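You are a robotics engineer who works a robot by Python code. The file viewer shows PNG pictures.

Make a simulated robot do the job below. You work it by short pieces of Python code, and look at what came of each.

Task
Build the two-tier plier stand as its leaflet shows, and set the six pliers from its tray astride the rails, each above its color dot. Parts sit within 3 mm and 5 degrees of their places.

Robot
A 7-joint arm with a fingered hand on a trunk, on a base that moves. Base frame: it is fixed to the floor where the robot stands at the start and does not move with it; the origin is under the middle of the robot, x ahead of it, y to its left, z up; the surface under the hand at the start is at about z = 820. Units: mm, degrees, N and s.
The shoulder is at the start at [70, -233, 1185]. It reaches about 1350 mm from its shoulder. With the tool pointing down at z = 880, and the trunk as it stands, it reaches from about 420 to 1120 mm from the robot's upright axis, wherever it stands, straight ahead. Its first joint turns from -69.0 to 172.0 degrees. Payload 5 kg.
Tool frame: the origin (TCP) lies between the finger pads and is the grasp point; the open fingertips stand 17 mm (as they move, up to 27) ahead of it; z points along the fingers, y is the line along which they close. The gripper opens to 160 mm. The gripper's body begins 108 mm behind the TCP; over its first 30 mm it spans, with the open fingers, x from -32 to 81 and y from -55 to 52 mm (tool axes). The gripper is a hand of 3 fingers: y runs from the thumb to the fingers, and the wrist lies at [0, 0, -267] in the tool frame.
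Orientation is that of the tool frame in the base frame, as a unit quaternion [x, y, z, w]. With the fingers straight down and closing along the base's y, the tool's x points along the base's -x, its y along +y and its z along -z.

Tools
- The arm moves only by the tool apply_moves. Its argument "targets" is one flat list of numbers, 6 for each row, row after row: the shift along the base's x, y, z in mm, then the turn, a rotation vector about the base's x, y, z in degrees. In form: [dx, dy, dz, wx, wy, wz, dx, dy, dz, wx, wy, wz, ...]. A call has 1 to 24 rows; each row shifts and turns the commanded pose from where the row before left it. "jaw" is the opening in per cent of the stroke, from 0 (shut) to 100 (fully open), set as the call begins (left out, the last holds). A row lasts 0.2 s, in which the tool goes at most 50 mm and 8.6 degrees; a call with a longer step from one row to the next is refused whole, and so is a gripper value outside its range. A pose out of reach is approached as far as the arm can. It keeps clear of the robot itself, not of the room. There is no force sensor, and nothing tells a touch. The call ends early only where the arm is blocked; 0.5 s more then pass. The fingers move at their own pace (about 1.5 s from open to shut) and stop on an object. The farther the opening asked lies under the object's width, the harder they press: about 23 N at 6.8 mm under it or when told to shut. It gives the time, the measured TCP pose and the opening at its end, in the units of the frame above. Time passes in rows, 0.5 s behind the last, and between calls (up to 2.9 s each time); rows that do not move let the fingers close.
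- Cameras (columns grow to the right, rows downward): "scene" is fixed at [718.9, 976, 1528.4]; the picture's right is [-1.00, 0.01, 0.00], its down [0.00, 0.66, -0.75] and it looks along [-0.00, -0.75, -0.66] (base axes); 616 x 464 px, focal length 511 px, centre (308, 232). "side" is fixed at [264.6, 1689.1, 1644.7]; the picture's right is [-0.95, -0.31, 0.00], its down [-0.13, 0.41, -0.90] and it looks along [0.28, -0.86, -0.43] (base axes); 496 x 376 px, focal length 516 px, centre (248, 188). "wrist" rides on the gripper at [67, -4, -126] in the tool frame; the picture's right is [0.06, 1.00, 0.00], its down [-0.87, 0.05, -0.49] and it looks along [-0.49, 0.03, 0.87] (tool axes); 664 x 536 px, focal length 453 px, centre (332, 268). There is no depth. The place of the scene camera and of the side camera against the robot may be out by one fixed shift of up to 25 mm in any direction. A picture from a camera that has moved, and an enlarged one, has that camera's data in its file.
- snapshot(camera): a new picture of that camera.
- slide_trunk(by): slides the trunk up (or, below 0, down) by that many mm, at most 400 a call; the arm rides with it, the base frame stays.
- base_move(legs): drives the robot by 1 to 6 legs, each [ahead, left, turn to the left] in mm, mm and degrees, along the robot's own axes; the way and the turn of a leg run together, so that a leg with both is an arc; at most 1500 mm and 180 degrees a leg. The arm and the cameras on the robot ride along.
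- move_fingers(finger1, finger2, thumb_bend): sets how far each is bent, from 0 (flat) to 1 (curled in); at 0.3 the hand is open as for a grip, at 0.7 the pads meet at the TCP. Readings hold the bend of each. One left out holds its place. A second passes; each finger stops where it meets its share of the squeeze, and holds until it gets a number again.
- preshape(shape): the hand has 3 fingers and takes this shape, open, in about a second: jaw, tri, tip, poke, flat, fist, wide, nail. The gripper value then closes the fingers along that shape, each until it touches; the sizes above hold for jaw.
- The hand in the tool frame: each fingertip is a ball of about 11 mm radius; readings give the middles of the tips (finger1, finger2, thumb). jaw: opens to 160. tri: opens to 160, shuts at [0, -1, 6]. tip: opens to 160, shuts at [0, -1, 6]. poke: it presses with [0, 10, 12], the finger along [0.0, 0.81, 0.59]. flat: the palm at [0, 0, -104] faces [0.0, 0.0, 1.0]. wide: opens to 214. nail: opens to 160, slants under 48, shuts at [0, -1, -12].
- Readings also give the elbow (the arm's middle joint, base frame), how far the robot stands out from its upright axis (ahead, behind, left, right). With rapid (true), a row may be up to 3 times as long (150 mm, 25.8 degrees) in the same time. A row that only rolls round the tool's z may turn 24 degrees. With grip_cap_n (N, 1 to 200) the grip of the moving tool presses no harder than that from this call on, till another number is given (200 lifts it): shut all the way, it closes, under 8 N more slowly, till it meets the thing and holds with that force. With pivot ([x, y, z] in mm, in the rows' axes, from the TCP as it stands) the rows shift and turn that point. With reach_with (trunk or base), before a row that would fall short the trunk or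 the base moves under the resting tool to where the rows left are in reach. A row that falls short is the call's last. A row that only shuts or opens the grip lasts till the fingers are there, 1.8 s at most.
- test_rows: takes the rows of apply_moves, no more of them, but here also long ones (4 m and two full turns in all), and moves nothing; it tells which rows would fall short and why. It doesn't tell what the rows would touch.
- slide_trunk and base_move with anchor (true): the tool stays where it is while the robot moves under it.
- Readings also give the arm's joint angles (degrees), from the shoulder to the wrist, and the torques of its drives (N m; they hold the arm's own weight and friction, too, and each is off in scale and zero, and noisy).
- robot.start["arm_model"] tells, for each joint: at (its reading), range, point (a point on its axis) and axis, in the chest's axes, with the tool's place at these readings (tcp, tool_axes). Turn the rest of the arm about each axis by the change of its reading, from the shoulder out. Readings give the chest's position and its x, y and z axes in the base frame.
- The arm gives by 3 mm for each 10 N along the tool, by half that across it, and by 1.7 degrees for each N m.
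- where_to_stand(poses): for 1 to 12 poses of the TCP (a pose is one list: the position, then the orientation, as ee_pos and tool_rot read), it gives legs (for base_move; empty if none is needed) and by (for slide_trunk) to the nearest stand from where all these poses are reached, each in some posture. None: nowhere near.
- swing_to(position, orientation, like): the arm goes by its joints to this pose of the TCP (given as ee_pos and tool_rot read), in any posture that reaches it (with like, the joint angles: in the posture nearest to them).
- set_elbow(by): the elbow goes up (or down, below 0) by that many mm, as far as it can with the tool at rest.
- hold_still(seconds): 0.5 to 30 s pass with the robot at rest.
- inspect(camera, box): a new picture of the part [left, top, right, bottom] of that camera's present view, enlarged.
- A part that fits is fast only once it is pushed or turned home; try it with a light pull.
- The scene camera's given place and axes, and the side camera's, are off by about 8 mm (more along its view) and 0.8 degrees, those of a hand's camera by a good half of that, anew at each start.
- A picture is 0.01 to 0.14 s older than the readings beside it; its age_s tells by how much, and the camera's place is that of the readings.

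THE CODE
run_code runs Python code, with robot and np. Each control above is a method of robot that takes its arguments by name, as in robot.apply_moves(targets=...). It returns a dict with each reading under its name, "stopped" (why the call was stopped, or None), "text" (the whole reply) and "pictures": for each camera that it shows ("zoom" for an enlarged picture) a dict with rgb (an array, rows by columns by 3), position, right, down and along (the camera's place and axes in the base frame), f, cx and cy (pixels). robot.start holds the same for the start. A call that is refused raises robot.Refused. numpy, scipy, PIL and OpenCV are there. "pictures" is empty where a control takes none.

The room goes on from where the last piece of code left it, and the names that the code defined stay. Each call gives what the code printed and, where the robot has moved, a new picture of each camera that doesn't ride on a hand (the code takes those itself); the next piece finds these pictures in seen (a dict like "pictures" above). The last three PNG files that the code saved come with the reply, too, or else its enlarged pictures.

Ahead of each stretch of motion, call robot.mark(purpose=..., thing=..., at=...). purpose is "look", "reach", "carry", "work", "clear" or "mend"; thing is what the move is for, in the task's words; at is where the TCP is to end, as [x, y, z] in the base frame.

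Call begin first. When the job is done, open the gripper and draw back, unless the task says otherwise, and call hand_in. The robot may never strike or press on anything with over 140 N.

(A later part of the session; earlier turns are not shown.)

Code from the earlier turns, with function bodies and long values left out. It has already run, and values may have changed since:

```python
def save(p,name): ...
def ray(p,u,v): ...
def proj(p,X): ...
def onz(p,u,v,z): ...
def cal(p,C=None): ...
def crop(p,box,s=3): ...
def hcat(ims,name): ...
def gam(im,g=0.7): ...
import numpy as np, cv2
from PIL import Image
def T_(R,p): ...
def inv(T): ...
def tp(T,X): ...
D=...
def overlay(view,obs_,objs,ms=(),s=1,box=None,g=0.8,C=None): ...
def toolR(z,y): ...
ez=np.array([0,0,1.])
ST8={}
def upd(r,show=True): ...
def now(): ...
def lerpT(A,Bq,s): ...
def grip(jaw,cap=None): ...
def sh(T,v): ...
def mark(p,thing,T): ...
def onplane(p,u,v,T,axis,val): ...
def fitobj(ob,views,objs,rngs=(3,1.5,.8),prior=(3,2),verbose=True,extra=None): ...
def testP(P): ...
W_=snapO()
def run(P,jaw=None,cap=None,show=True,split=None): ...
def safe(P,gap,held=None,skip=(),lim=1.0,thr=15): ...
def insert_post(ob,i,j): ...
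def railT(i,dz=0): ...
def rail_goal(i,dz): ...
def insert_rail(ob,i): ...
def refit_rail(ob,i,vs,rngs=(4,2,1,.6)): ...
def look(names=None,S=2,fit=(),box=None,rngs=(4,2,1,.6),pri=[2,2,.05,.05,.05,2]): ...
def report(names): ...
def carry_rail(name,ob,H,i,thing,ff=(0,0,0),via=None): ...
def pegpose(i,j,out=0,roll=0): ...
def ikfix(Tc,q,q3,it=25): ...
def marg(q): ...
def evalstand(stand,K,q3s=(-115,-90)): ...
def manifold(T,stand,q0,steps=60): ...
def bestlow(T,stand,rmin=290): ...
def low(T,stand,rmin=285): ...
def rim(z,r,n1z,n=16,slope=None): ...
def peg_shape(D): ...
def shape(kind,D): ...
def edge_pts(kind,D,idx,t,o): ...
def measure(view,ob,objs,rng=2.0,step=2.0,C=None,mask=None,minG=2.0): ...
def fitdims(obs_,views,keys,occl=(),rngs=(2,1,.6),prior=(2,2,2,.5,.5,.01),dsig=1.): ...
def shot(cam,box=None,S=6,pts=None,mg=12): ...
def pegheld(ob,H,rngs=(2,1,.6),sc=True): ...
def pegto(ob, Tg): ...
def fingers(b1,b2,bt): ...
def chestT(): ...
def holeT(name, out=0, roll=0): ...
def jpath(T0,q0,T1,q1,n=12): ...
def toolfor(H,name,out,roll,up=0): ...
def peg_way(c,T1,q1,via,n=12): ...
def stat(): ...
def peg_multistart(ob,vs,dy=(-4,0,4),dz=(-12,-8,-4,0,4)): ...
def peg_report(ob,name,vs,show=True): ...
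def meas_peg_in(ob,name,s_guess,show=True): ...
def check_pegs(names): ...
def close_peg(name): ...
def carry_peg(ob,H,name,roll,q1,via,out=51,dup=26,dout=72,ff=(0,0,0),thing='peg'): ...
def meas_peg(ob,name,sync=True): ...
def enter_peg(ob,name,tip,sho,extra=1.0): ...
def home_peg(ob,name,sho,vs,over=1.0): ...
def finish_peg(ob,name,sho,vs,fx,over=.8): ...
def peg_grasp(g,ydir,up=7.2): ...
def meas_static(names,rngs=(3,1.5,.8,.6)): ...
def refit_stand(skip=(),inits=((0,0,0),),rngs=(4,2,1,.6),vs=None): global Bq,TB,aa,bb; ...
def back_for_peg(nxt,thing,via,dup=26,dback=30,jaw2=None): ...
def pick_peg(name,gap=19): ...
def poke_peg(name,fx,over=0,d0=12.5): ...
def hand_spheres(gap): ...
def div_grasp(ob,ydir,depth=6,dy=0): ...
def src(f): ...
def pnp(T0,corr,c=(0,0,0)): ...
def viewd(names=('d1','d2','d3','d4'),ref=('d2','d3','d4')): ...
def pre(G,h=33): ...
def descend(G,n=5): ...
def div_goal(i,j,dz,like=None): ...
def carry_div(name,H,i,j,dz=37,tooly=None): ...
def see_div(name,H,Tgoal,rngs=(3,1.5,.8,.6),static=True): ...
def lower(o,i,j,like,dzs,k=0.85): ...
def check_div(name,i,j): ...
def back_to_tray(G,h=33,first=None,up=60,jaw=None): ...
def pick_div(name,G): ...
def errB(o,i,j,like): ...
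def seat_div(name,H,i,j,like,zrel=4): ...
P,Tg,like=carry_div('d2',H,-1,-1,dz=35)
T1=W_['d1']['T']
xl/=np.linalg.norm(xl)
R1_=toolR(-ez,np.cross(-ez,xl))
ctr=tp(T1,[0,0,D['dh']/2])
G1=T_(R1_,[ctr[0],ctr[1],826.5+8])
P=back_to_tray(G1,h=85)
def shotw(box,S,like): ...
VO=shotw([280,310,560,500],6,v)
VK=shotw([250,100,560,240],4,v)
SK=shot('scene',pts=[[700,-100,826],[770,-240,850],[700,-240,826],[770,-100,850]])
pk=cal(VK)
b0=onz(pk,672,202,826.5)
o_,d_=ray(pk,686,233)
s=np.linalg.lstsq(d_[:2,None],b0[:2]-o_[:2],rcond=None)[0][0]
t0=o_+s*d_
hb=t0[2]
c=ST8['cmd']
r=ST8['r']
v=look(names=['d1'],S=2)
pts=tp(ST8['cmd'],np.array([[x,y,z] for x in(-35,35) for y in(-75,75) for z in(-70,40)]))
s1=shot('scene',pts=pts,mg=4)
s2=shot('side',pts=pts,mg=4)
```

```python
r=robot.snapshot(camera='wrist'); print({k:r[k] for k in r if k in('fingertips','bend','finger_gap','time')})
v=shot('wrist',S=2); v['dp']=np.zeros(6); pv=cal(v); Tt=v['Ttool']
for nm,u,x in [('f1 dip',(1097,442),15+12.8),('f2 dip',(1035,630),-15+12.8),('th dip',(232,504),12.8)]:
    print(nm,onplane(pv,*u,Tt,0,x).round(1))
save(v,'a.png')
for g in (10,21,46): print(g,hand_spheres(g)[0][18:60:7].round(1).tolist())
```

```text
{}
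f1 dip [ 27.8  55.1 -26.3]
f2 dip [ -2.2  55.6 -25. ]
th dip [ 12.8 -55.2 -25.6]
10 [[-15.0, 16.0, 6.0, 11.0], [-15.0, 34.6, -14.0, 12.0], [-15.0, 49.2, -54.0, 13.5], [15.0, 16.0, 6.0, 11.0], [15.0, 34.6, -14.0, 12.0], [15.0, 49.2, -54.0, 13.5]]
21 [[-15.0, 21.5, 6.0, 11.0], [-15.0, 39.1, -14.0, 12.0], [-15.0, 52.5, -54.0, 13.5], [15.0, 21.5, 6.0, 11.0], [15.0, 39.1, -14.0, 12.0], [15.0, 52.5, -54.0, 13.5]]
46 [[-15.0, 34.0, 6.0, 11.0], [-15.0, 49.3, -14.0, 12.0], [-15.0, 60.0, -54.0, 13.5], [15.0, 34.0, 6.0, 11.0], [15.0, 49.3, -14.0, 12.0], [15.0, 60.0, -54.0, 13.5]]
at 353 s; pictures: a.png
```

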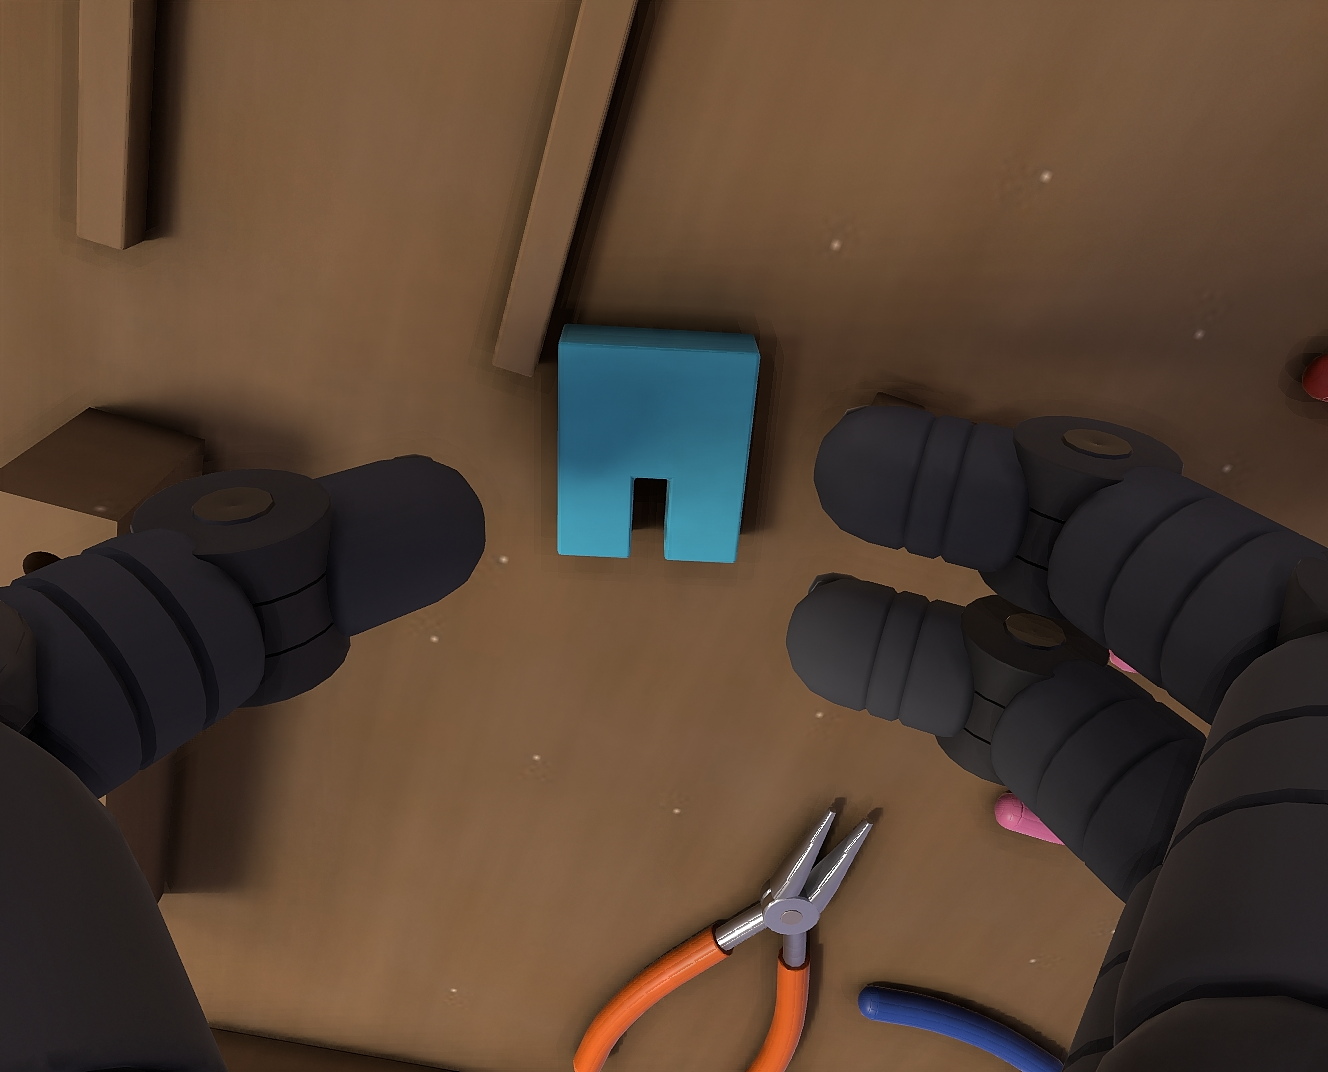

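```python
u1=shot('wrist',[385,185,495,275],S=6); u2=shot('wrist',[370,270,480,360],S=6); u3=shot('wrist',[150,210,260,300],S=6)
ims=[]
for u,x0,sg in((u1,15,1),(u2,-15,1),(u3,0,-1)):
    u['dp']=np.zeros(6); pu=cal(u); im=gam(u['rgb'],.5).copy(); ph=np.radians(55)
    for d in(-3,3,9):
        for dx in(-7,0,7):
            X=[x0+dx,sg*(34+11.6*np.cos(ph)-d*np.sin(ph)),-11+11.6*np.sin(ph)+d*np.cos(ph)]
            q=proj(pu,tp(u['Ttool'],X)); cv2.circle(im,(int(q[0]),int(q[1])),2,(255,0,0) if d==9 else (0,255,0),-1)
    cq=tp(u['Ttool'],[x0,sg*34,-11]); q=proj(pu,cq); rr=pu['f']*11/np.linalg.norm(cq-pu['position']); cv2.circle(im,(int(q[0]),int(q[1])),int(rr),(0,0,255),1)
    ims.append(im)
hcat(ims,'a.png')
pts=tp(ST8['cmd'],np.array([[x,y,z] for x in(-30,30) for y in(-50,50) for z in(-25,20)]))
s1=shot('scene',pts=pts,mg=2); s2=shot('side',pts=pts,mg=2); ims=[]
for s_,k in((s1,2.5),(s2,3.5)):
    s_=crop(s_,[0,0,s_['rgb'].shape[1],s_['rgb'].shape[0]],k); im=gam(s_['rgb'],.6).copy(); pu=cal(s_)
    for x0,sg in((15,1),(-15,1),(0,-1)):
        for dx in(-7,7):
            d=9; X=[x0+dx,sg*(34+11.6*np.cos(ph)-d*np.sin(ph)),-11+11.6*np.sin(ph)+d*np.cos(ph)]
            q=proj(pu,tp(ST8['cmd'],X)); cv2.circle(im,(int(q[0]),int(q[1])),2,(255,0,0),-1)
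        cq=tp(ST8['cmd'],[x0,sg*34,-11]); q=proj(pu,cq); rr=pu['f']*11/((cq-pu['position'])@pu['along']); cv2.circle(im,(int(q[0]),int(q[1])),int(rr),(0,0,255),1)
    ims.append(im)
hcat(ims,'b.png')
```

```text
at 353 s; pictures: a.png, b.png
```

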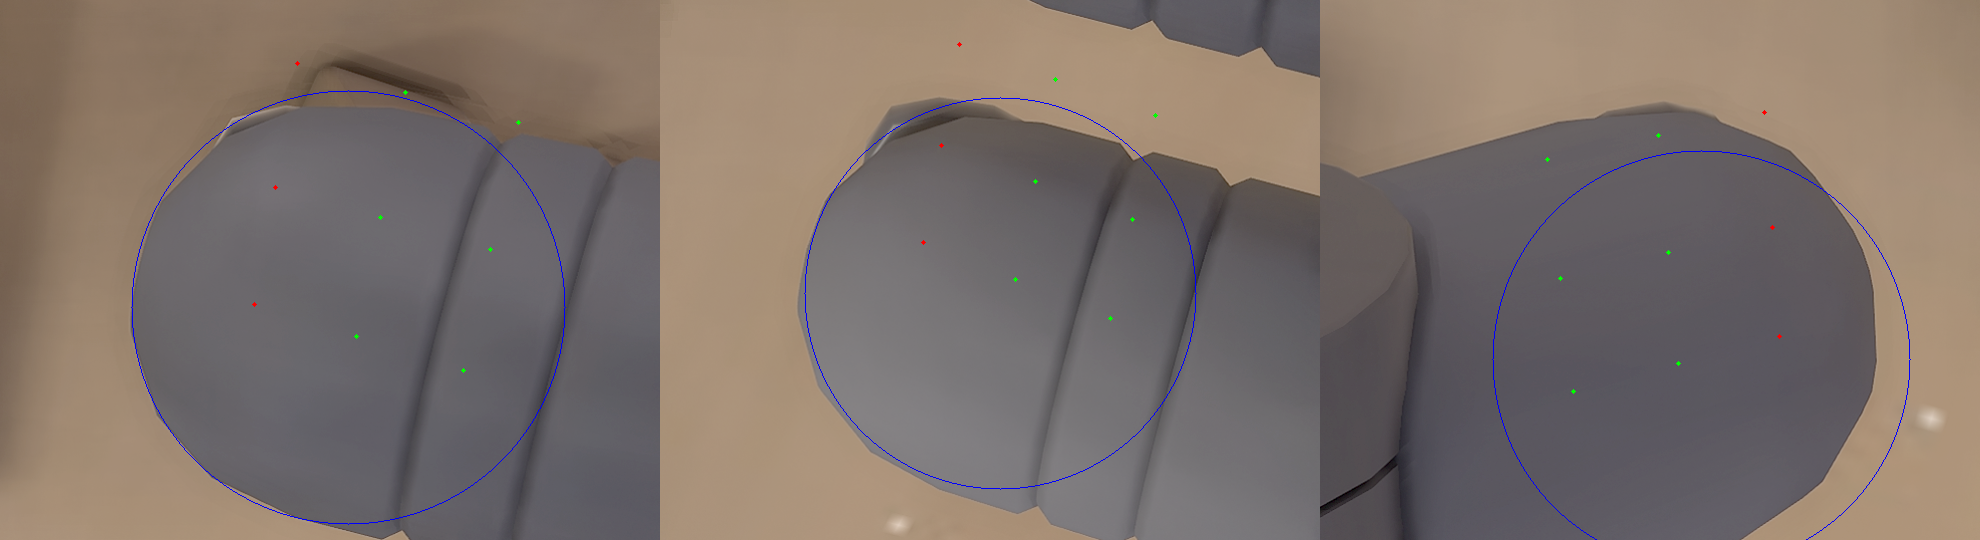

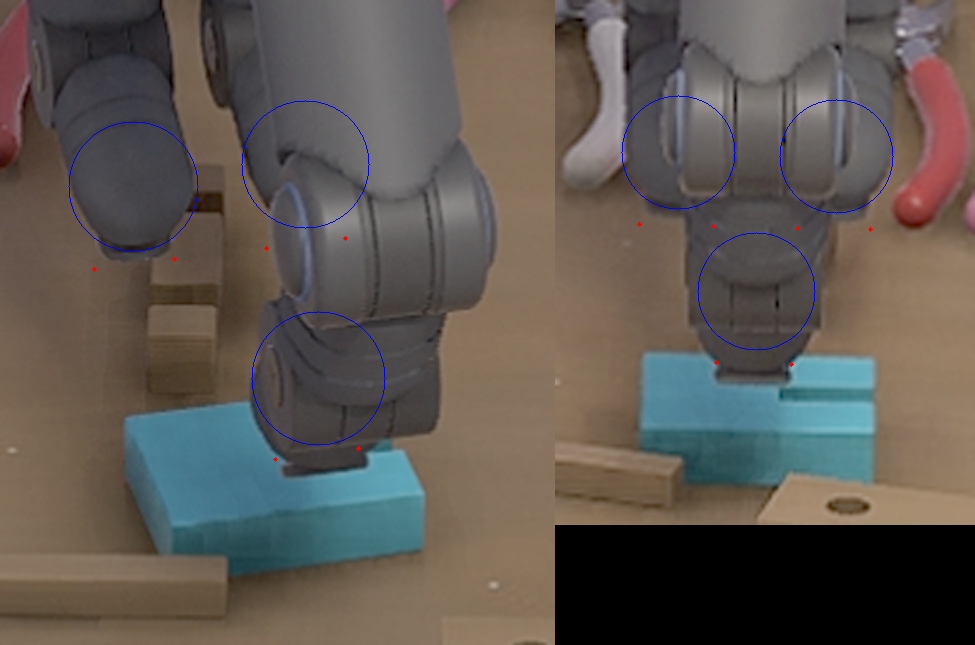

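```python
S1=crop(s1,[0,0,s1['rgb'].shape[1],s1['rgb'].shape[0]],2.5); S2=crop(s2,[0,0,s2['rgb'].shape[1],s2['rgb'].shape[0]],3.5); W1_=S1['rgb'].shape[1]
Tc=ST8['cmd']
for y in(-34,-36,-38): print('thumb',y,[onplane(cal(S1),*u,Tc,1,y).round(1) for u in((283,474),(367,464))],[onplane(cal(S2),u[0]-W1_,u[1],Tc,1,y).round(1) for u in((715,382),(790,382))])
for y in(28,30,32): print('f',y,[onplane(cal(S1),*u,Tc,1,y).round(1) for u in((107,259),(165,250))],[onplane(cal(S2),u[0]-W1_,u[1],Tc,1,y).round(1) for u in((652,213),(862,215))])
for nm,u,q,xs in(('f1',u1,(232,118),(18,19,20,21)),('f2',u2,(891-660,107),(-12,-11,-10,-9)),('f2b',u2,(940-660,98),(-11,-10,-9,-8)),('th',u3,(1718-1320,119),(4,5,6,7)),('thb',u3,(1665-1320,103),(5,6,7,8))):
    print(nm,[onplane(cal(u),*q,u['Ttool'],0,x).round(1).tolist() for x in xs])
Image.fromarray(np.zeros((8,8,3),np.uint8)).save('a.png')
```

```text
thumb -34 [array([  5.9, -34. ,   6.1]), array([ -8.3, -34. ,   6.3])] [array([  7.1, -34. ,   7.3]), array([ -6.7, -34. ,   6.9])]
thumb -36 [array([  6.4, -36. ,   4.8]), array([ -7.8, -36. ,   5. ])] [array([  7.1, -36. ,   6.4]), array([ -6.7, -36. ,   6.1])]
thumb -38 [array([  6.9, -38. ,   3.6]), array([ -7.3, -38. ,   3.7])] [array([  7.1, -38. ,   5.6]), array([ -6.7, -38. ,   5.2])]
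f 28 [array([21.1, 28. , -1.2]), array([11. , 28. , -1.6])] [array([19.7, 28. , -0.9]), array([-20.1,  28. ,  -1.5])]
f 30 [array([20.6, 30. , -0. ]), array([10.5, 30. , -0.4])] [array([19.7, 30. , -0.1]), array([-20.1,  30. ,  -0.7])]
f 32 [array([20.2, 32. ,  1.2]), array([10. , 32. ,  0.8])] [array([19.7, 32. ,  0.7]), array([-20.2,  32. ,   0.1])]
f1 [[18.0, 30.9, 5.7], [19.0, 30.2, 3.2], [20.0, 29.6, 0.6], [21.0, 28.9, -2.0]]
f2 [[-12.0, 29.7, 2.9], [-11.0, 29.4, 1.3], [-10.0, 29.0, -0.3], [-9.0, 28.6, -1.9]]
f2b [[-11.0, 32.4, 2.5], [-10.0, 32.0, 0.9], [-9.0, 31.5, -0.7], [-8.0, 31.1, -2.4]]
th [[4.0, -37.1, 8.8], [5.0, -36.6, 6.8], [6.0, -36.1, 4.7], [7.0, -35.6, 2.6]]
thb [[5.0, -39.9, 8.5], [6.0, -39.3, 6.4], [7.0, -38.8, 4.3], [8.0, -38.2, 2.2]]
at 353 s; pictures: a.png
```

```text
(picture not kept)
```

```python
def about(T,R,p):  # turn T by R (tool axes) about the tool point p
    p=np.array(p,float); return T@T_(R,p-R@p)
ctr=tp(W_['d1']['T'],[0,0,D['dh']/2])
# at jaw 24: finger reach +20.6, thumb reach -21.0 -> fingers' side margin 2.2
G1=T_(R1_,[ctr[0],ctr[1],826.5+6.2])@T_(np.eye(3),[2.0,-0.6,0])
c=ST8['cmd']; P=[c]+[pre(G1,h) for h in(24,18,11,5,1.5,0)]
run(P,jaw=24); print(ST8['r']['fingertips'],ST8['r']['bend'])
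v=shot('wrist',S=2); save(v,'b.png')
assert np.linalg.norm(now()[:3,3]-G1[:3,3])<3
grip(10,cap=3); print(ST8['r']['bend'])
v=shot('wrist',S=2); o=W_['d1']; fitobj(o,[v],[o],prior=(2,1),rngs=(2,1,.6)); print((inv(ST8['cmd'])@o['T']).round(2))
Image.fromarray(overlay(v,[o],[o])).save('a.png')
```

```text
t 354.8 ee [725.6, -135.6, 831.8] gap 39.3 q [85, 69, -124, 94, -52, -5, -160] elbow [437, -302, 1469] stop None
  rows 6 off [-1.06 -0.79 -0.9 ] [-0.48  0.17 -0.  ] tq [31.91, 1.68, 14.02, -1.13, 0.19, 0.16, -0.29]
[[15.3, 30.3, -11.6], [-15.9, 29.5, -11.6], [0.0, -31.3, -12.9]] [0.65, 0.65, 0.51]
t 355.7 ee [726.0, -134.9, 835.1] gap 28.3 q [85, 69, -124, 94, -52, -5, -160] elbow [434, -302, 1467] stop None
  tips [[15.1, 23.9, -10.8], [-14.9, 24.4, -12.0], [0.2, -26.9, -12.2]] [0.68, 0.68, 0.54]
[0.68, 0.68, 0.54]
fit [ 0.07  0.31 -2.12  0.02  0.63  0.14] sd [0.08 0.03 0.17 0.25 0.25 0.08] [('wrist', 80, 0.05)]
[[ -0.     0.01   1.   -23.59]
 [ -1.     0.01  -0.     0.37]
 [ -0.01  -1.     0.01   2.39]
 [  0.     0.     0.     1.  ]]
at 356 s; pictures: scene, side, b.png, a.png
```

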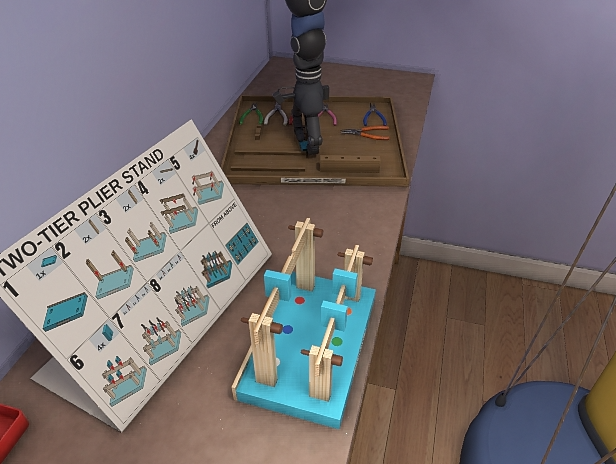

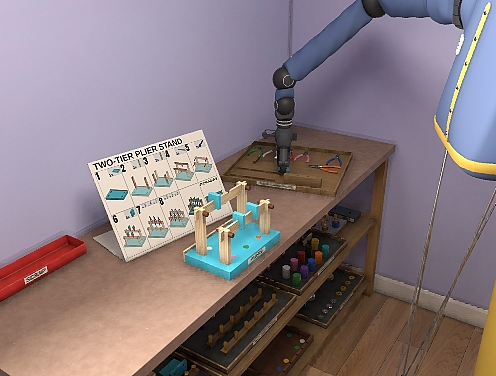

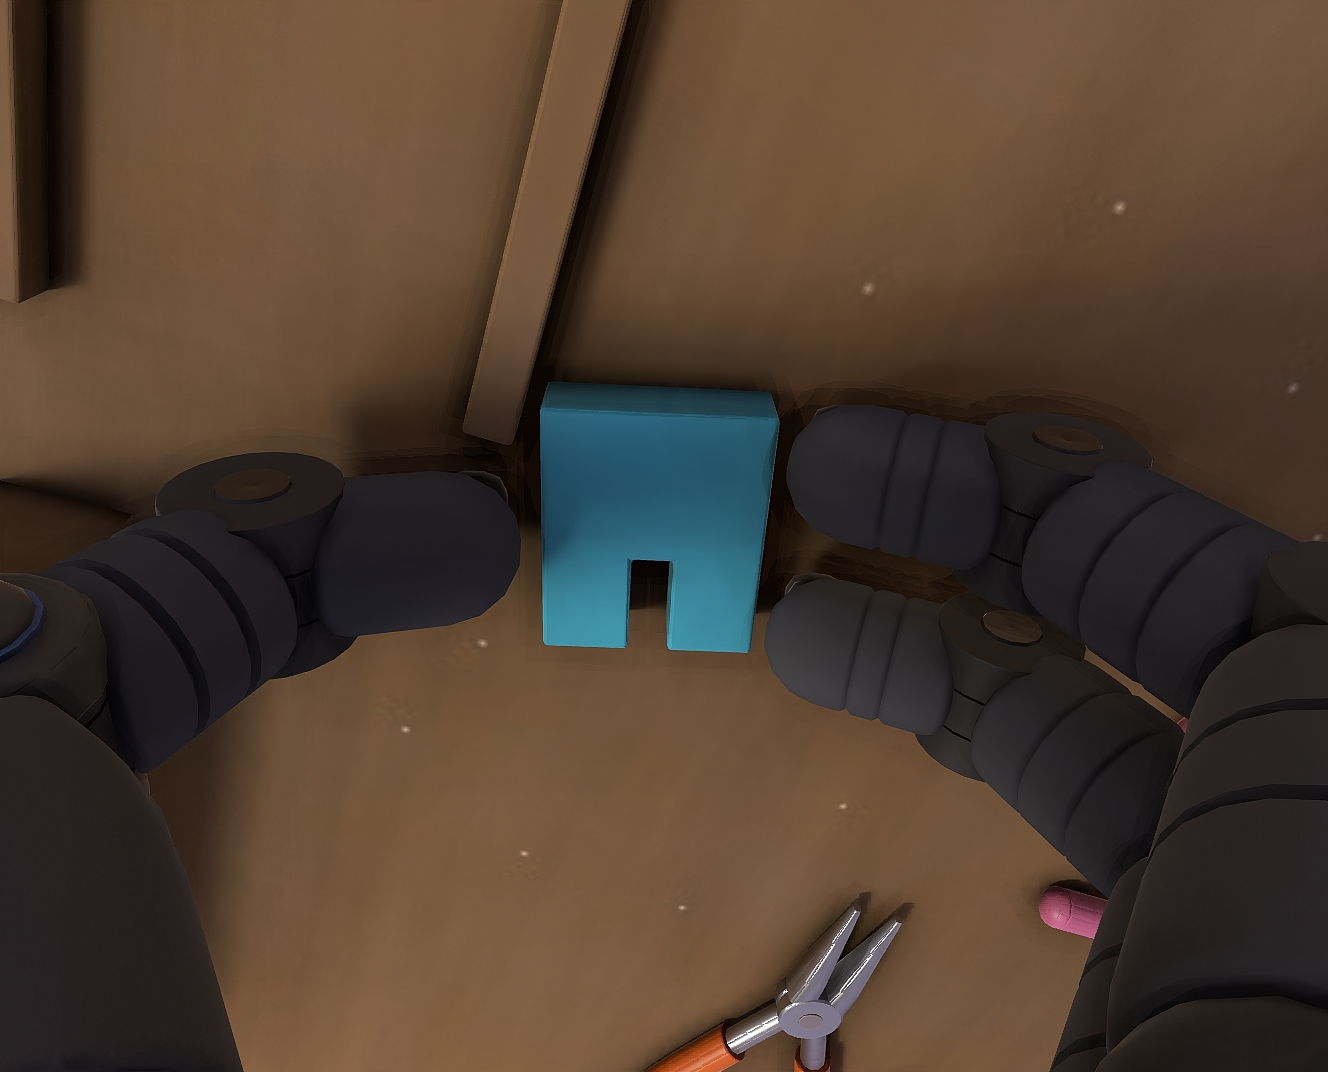

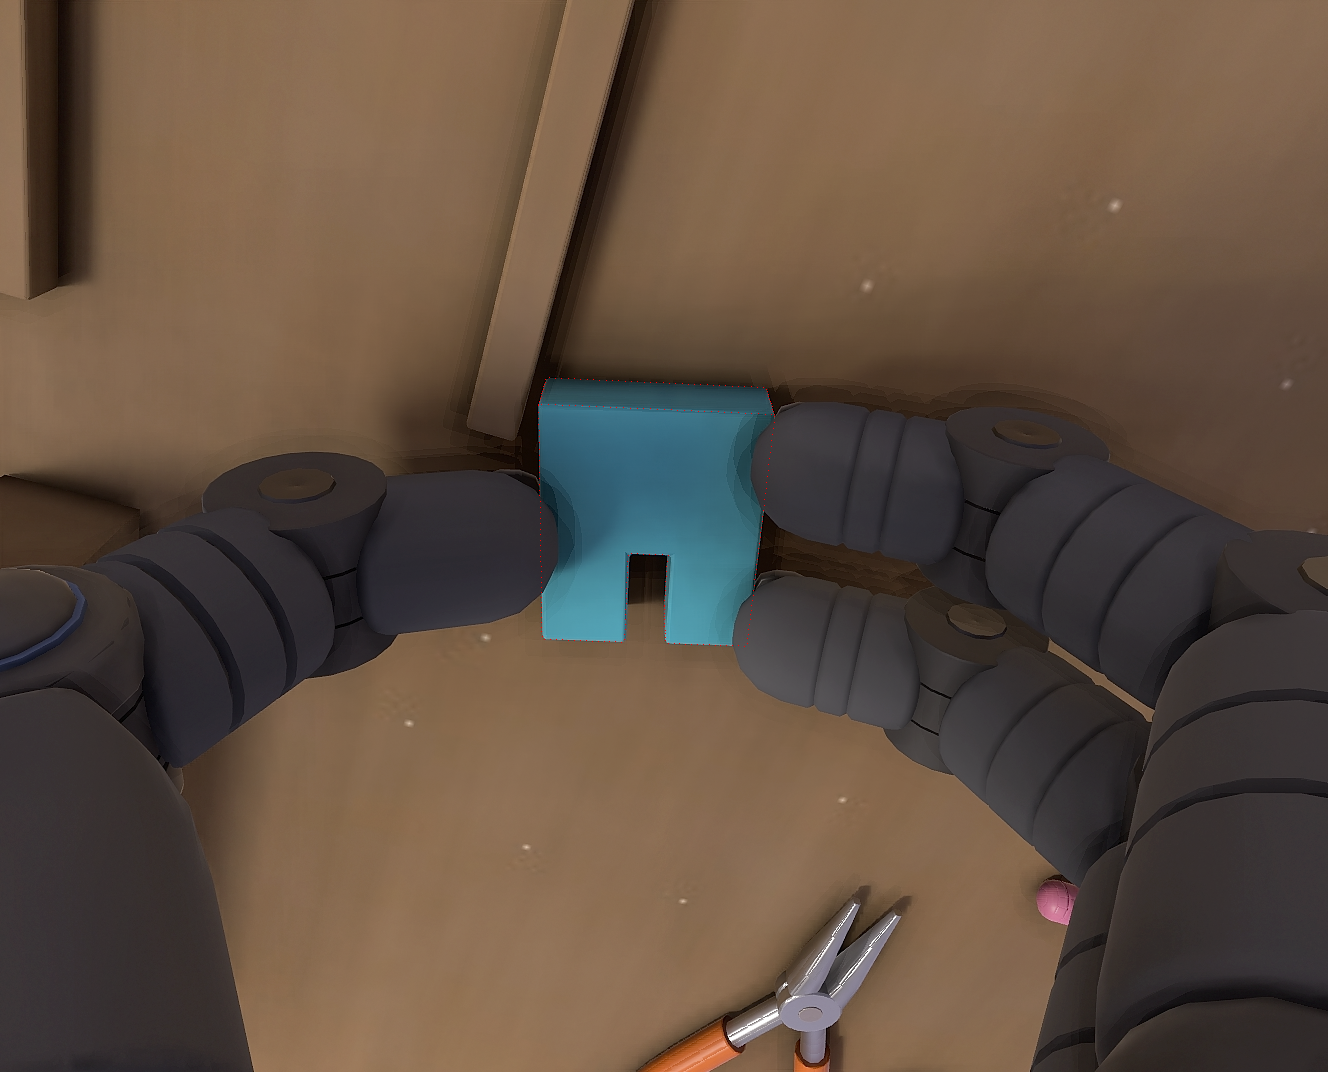

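```python
print(ST8['r']['joint torques'])
c=ST8['cmd']; run([c]+[sh(c,-xl*s) for s in(4,11,18,22)])
o['T']=sh(o['T'],-xl*22+ez*(832.3-o['T'][2,3]))
v=shot('wrist',S=2); v['dp']=np.zeros(6); fitobj(o,[v],[o],prior=(3,2),rngs=(4,2,1,.6)); Hs=inv(v['Ttool'])@o['T']; print(Hs.round(2),ST8['r']['fingertips'])
Image.fromarray(overlay(v,[o],[o])).save('a.png')
```

```text
[29.93, 1.34, 14.45, -2.87, 0.4, 0.63, -0.22]
t 357.0 ee [705.3, -140.8, 832.8] gap 28.7 q [85, 71, -124, 96, -52, -6, -160] elbow [422, -315, 1465] stop None
  rows 4 off [ 0.   -0.75  0.1 ] [-0.48  0.17 -0.  ] tq [27.67, 3.84, 12.17, -1.38, -0.26, 0.67, -0.28]
fit [ 0.13  0.51 -0.15 -0.44  0.24  0.03] sd [0.08 0.03 0.17 0.26 0.26 0.09] [('wrist', 75, 0.05)]
[[ -0.     0.01   1.   -23.51]
 [ -1.     0.    -0.    -0.51]
 [ -0.    -1.     0.01   1.33]
 [  0.     0.     0.     1.  ]] [[15.5, 24.0, -12.1], [-15.2, 24.0, -12.0], [0.1, -27.0, -12.8]]
at 357 s; pictures: scene, side, a.png
```

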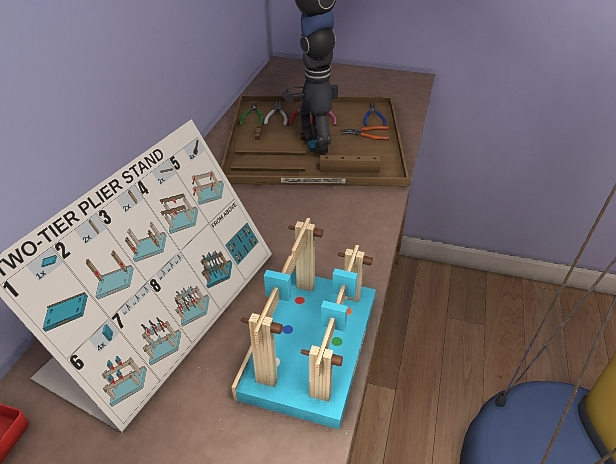

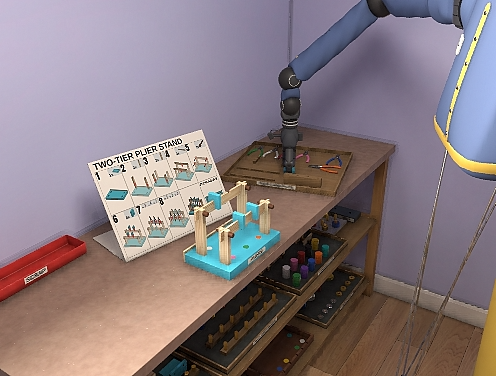

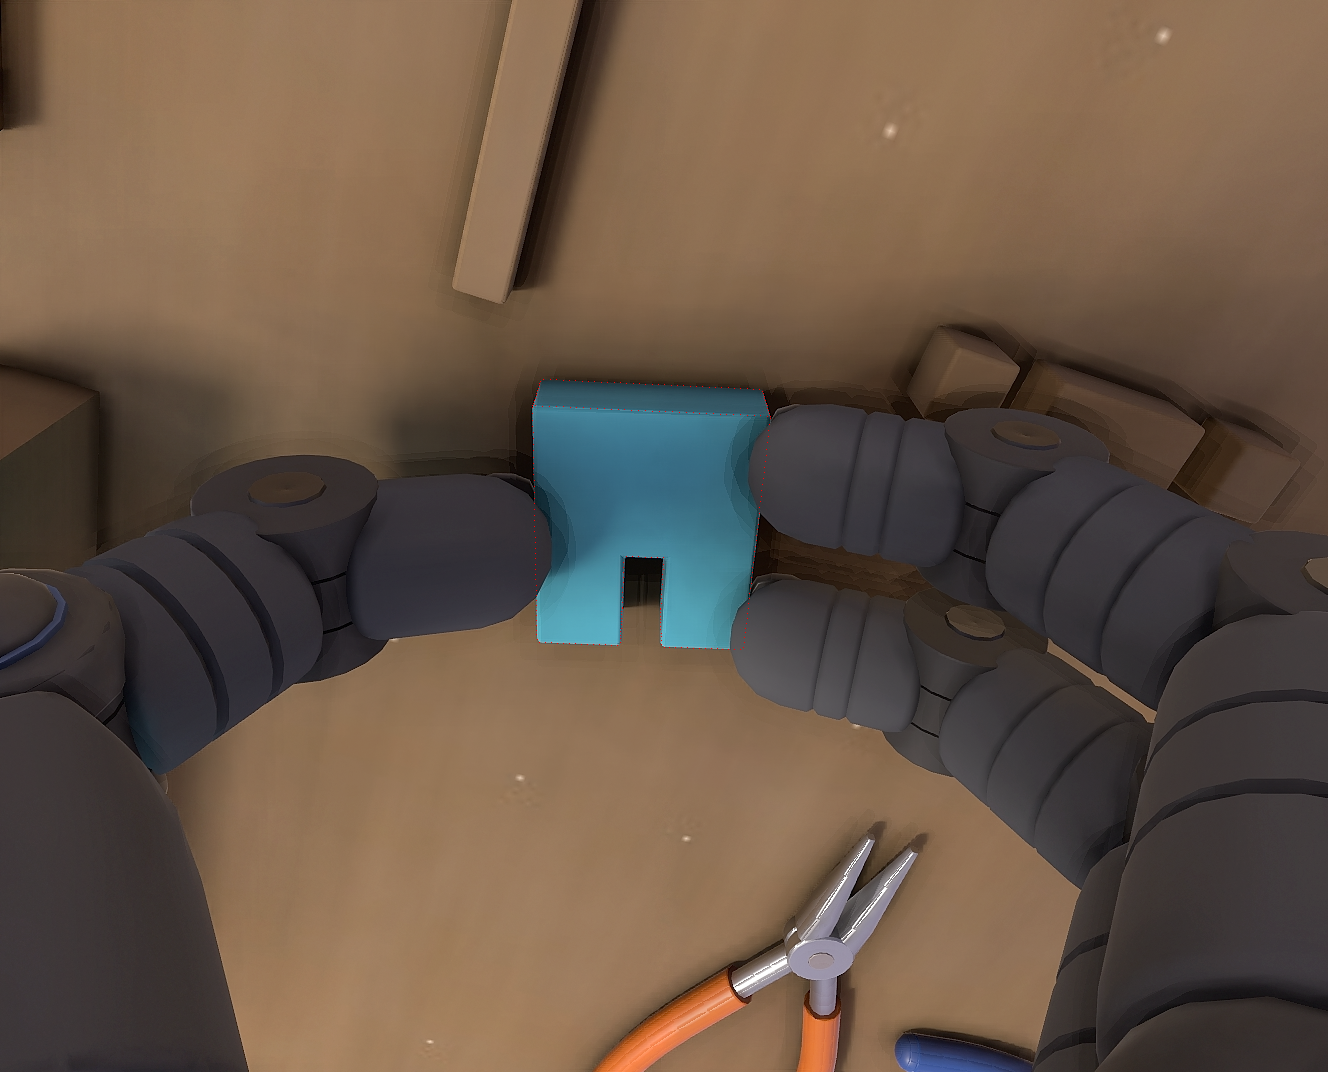

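```python
c=ST8['cmd']; run([c]+[sh(c,-xl*s) for s in(4,8)]); o['T']=sh(o['T'],-xl*8)
c=ST8['cmd']; G1=sh(c@T_(np.eye(3),[-1.5,-.3,0]),[0,0,826.2-c[2,3]])
run([c,c,lerpT(c,G1,.4),lerpT(c,G1,.8),G1],jaw=24); print(ST8['r']['fingertips'],ST8['r']['bend'])
v=shot('wrist',S=2); v['dp']=np.zeros(6); fitobj(o,[v],[o],prior=(3,2),rngs=(4,2,1,.6)); Hs=inv(v['Ttool'])@o['T']; print(Hs.round(2))
Image.fromarray(overlay(v,[o],[o])).save('a.png')
pts=tp(ST8['cmd'],np.array([[x,y,z] for x in(-35,35) for y in(-60,60) for z in(-45,10)]))
s1=shot('scene',pts=pts,mg=2); s2=shot('side',pts=pts,mg=2); hcat([cv2.resize(gam(s1['rgb']),None,fx=2,fy=2),cv2.resize(gam(s2['rgb']),None,fx=2.5,fy=2.5)],'b.png')
```

```text
t 357.8 ee [697.1, -142.4, 834.7] gap 28.7 q [85, 72, -124, 97, -52, -7, -160] elbow [416, -316, 1466] stop None
  rows 2 off [-0.43 -0.45  2.  ] [-0.48  0.17 -0.  ] tq [27.19, 2.02, 14.12, -0.41, -0.22, 0.38, -0.31]
t 359.5 ee [696.0, -142.9, 826.9] gap 35.8 q [84, 72, -124, 97, -51, -7, -160] elbow [418, -316, 1464] stop None
  rows 4 off [ 0.   -0.88  0.7 ] [-0.26  0.2  -0.12] tq [28.47, 2.78, 14.88, 0.98, 0.11, 0.39, -0.24]
[[15.7, 29.2, -11.7], [-15.4, 28.7, -11.4], [-0.3, -31.3, -13.4]] [0.65, 0.65, 0.5]
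fit [-2.37 -1.66 -0.01  0.12 -0.19 -0.23] sd [0.07 0.03 0.14 0.25 0.24 0.08] [('wrist', 88, 0.06)]
[[ -0.     0.01   1.   -22.18]
 [ -1.     0.01  -0.    -0.61]
 [ -0.01  -1.     0.01  -5.13]
 [  0.     0.     0.     1.  ]]
at 360 s; pictures: scene, side, a.png, b.png
```

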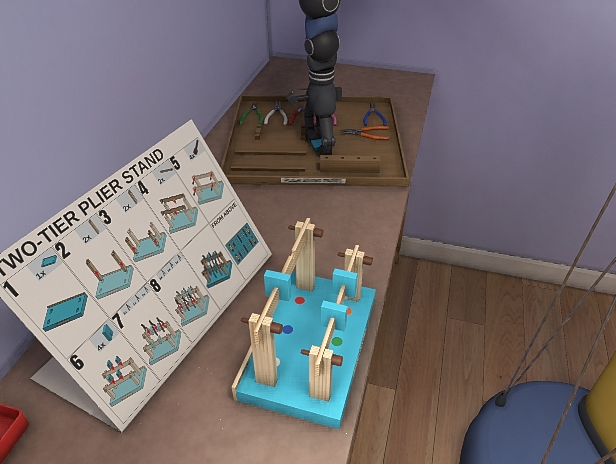

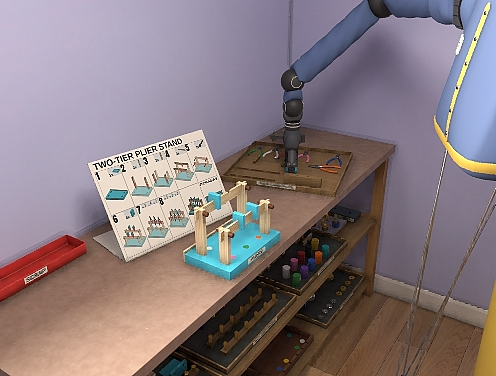

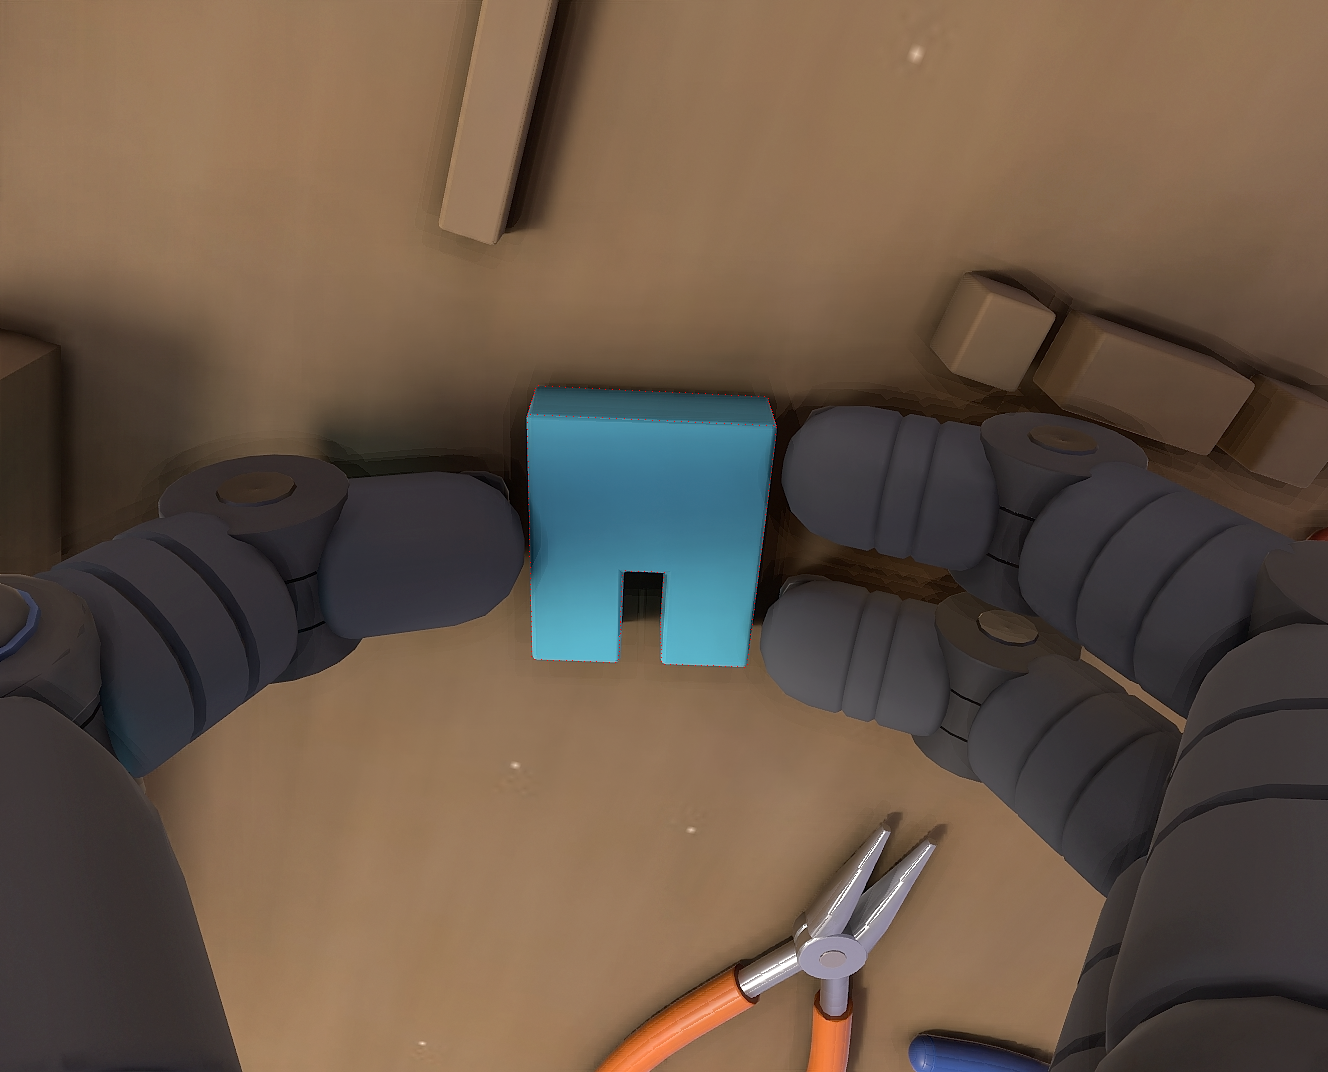

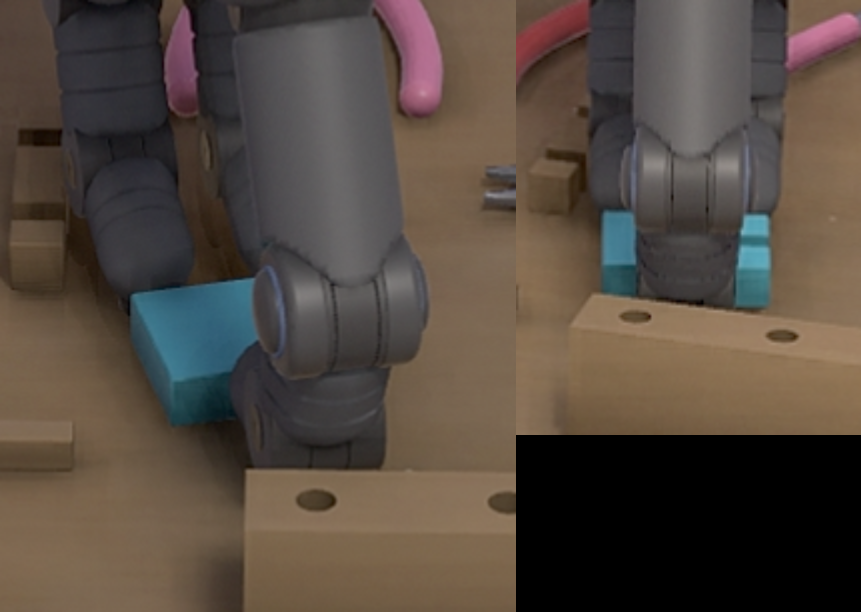

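```python
c=ST8['cmd']; run([c,sh(c,[0,0,-1.4])],show=True); print(ST8['r']['fingertips'])
grip(15,cap=3)
v=shot('wrist',S=2); v['dp']=np.zeros(6); fitobj(o,[v],[o],prior=(2,1),rngs=(2,1,.6)); Hs=inv(v['Ttool'])@o['T']; print(Hs.round(2))
Image.fromarray(overlay(v,[o],[o])).save('b.png')
assert tp(Hs,o['ctr'])[2]<-4.8
Th=W_['holder']['T']; hx=Th[:3,0]
Tgoal=T_(np.array([np.cross(ez,hx),ez,hx]).T,tp(Th,[44-D['dh']/2,0,33.2+5.9+.3]))
c=ST8['cmd']; G=T_(toolR(-ez,np.cross(-ez,hx)),[0,0,0]); G[:3,3]=tp(Tgoal,o['ctr'])-G[:3,:3]@tp(Hs,o['ctr'])
mark('mend','divider',G)
P=[c,sh(c,[0,0,8]),sh(lerpT(c,G,.05),[0,0,26]),sh(lerpT(c,G,.3),[0,0,42]),sh(lerpT(c,G,.62),[0,0,34]),sh(lerpT(c,G,.88),[0,0,22]),sh(G,[0,0,12]),sh(G,[0,0,5]),G]
print([p[:3,3].round().tolist() for p in P]); testP(P); run(P); print(ST8['r']['fingertips'])
o['T']=Tgoal.copy()
v=shot('wrist',S=2); v['dp']=np.zeros(6); fitobj(o,[v],[o],prior=(3,3),rngs=(4,2,1,.6)); Hs=inv(v['Ttool'])@o['T']; print(Hs.round(2),o['T'].round(2))
Image.fromarray(overlay(v,[o],[o])).save('a.png')
```

```text
t 360.0 ee [695.2, -142.0, 824.7] gap 36.0 q [84, 72, -124, 96, -51, -7, -160] elbow [419, -313, 1460] stop None
  rows 1 off [-0.8   0.02 -0.1 ] [-0.26  0.2  -0.12] tq [30.38, 3.83, 14.67, 0.39, -0.04, 0.36, -0.14]
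[[15.7, 29.2, -11.7], [-15.4, 28.7, -11.4], [-0.3, -31.3, -13.4]]
t 360.8 ee [695.3, -142.2, 824.6] gap 33.7 q [84, 72, -124, 96, -51, -7, -160] elbow [419, -313, 1460] stop None
  tips [[15.1, 27.3, -11.7], [-14.9, 27.9, -12.8], [0.4, -28.1, -12.5]] [0.66, 0.66, 0.52]
fit [ 2.16  0.93 -0.43  0.52  0.22  0.1 ] sd [0.08 0.03 0.15 0.24 0.23 0.08] [('wrist', 73, 0.05)]
[[ -0.     0.01   1.   -22.51]
 [ -1.     0.01  -0.     0.15]
 [ -0.01  -1.     0.01  -7.07]
 [  0.     0.     0.     1.  ]]
[[696.0, -142.0, 825.0], [696.0, -142.0, 833.0], [695.0, -137.0, 853.0], [689.0, -111.0, 877.0], [681.0, -78.0, 880.0], [675.0, -51.0, 877.0], [672.0, -39.0, 871.0], [672.0, -39.0, 864.0], [672.0, -39.0, 859.0]]
every row is in reach
t 362.7 ee [670.9, -40.0, 859.7] gap 33.9 q [84, 69, -120, 106, -56, -12, -134] elbow [440, -300, 1466] stop None
  rows 8 off [-1.37 -0.88  0.6 ] [-0.45  0.58  0.04] tq [30.1, 3.34, 13.96, -0.83, 0.21, 0.38, -0.15]
[[15.1, 27.3, -11.7], [-14.9, 27.9, -12.8], [-0.2, -27.2, -14.0]]
fit [-0.31 -2.61  0.1   1.46  1.1   0.16] sd [0.1  0.03 0.18 0.24 0.29 0.09] [('wrist', 92, 0.04)]
[[ -0.     0.01   1.   -22.52]
 [ -1.     0.03  -0.     0.28]
 [ -0.03  -1.     0.01  -7.24]
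 [  0.     0.     0.     1.  ]] [[  0.02   0.02   1.   649.45]
 [  1.    -0.03  -0.02 -41.38]
 [  0.03   1.    -0.02 866.43]
 [  0.     0.     0.     1.  ]]
at 363 s; pictures: scene, side, b.png, a.png
```

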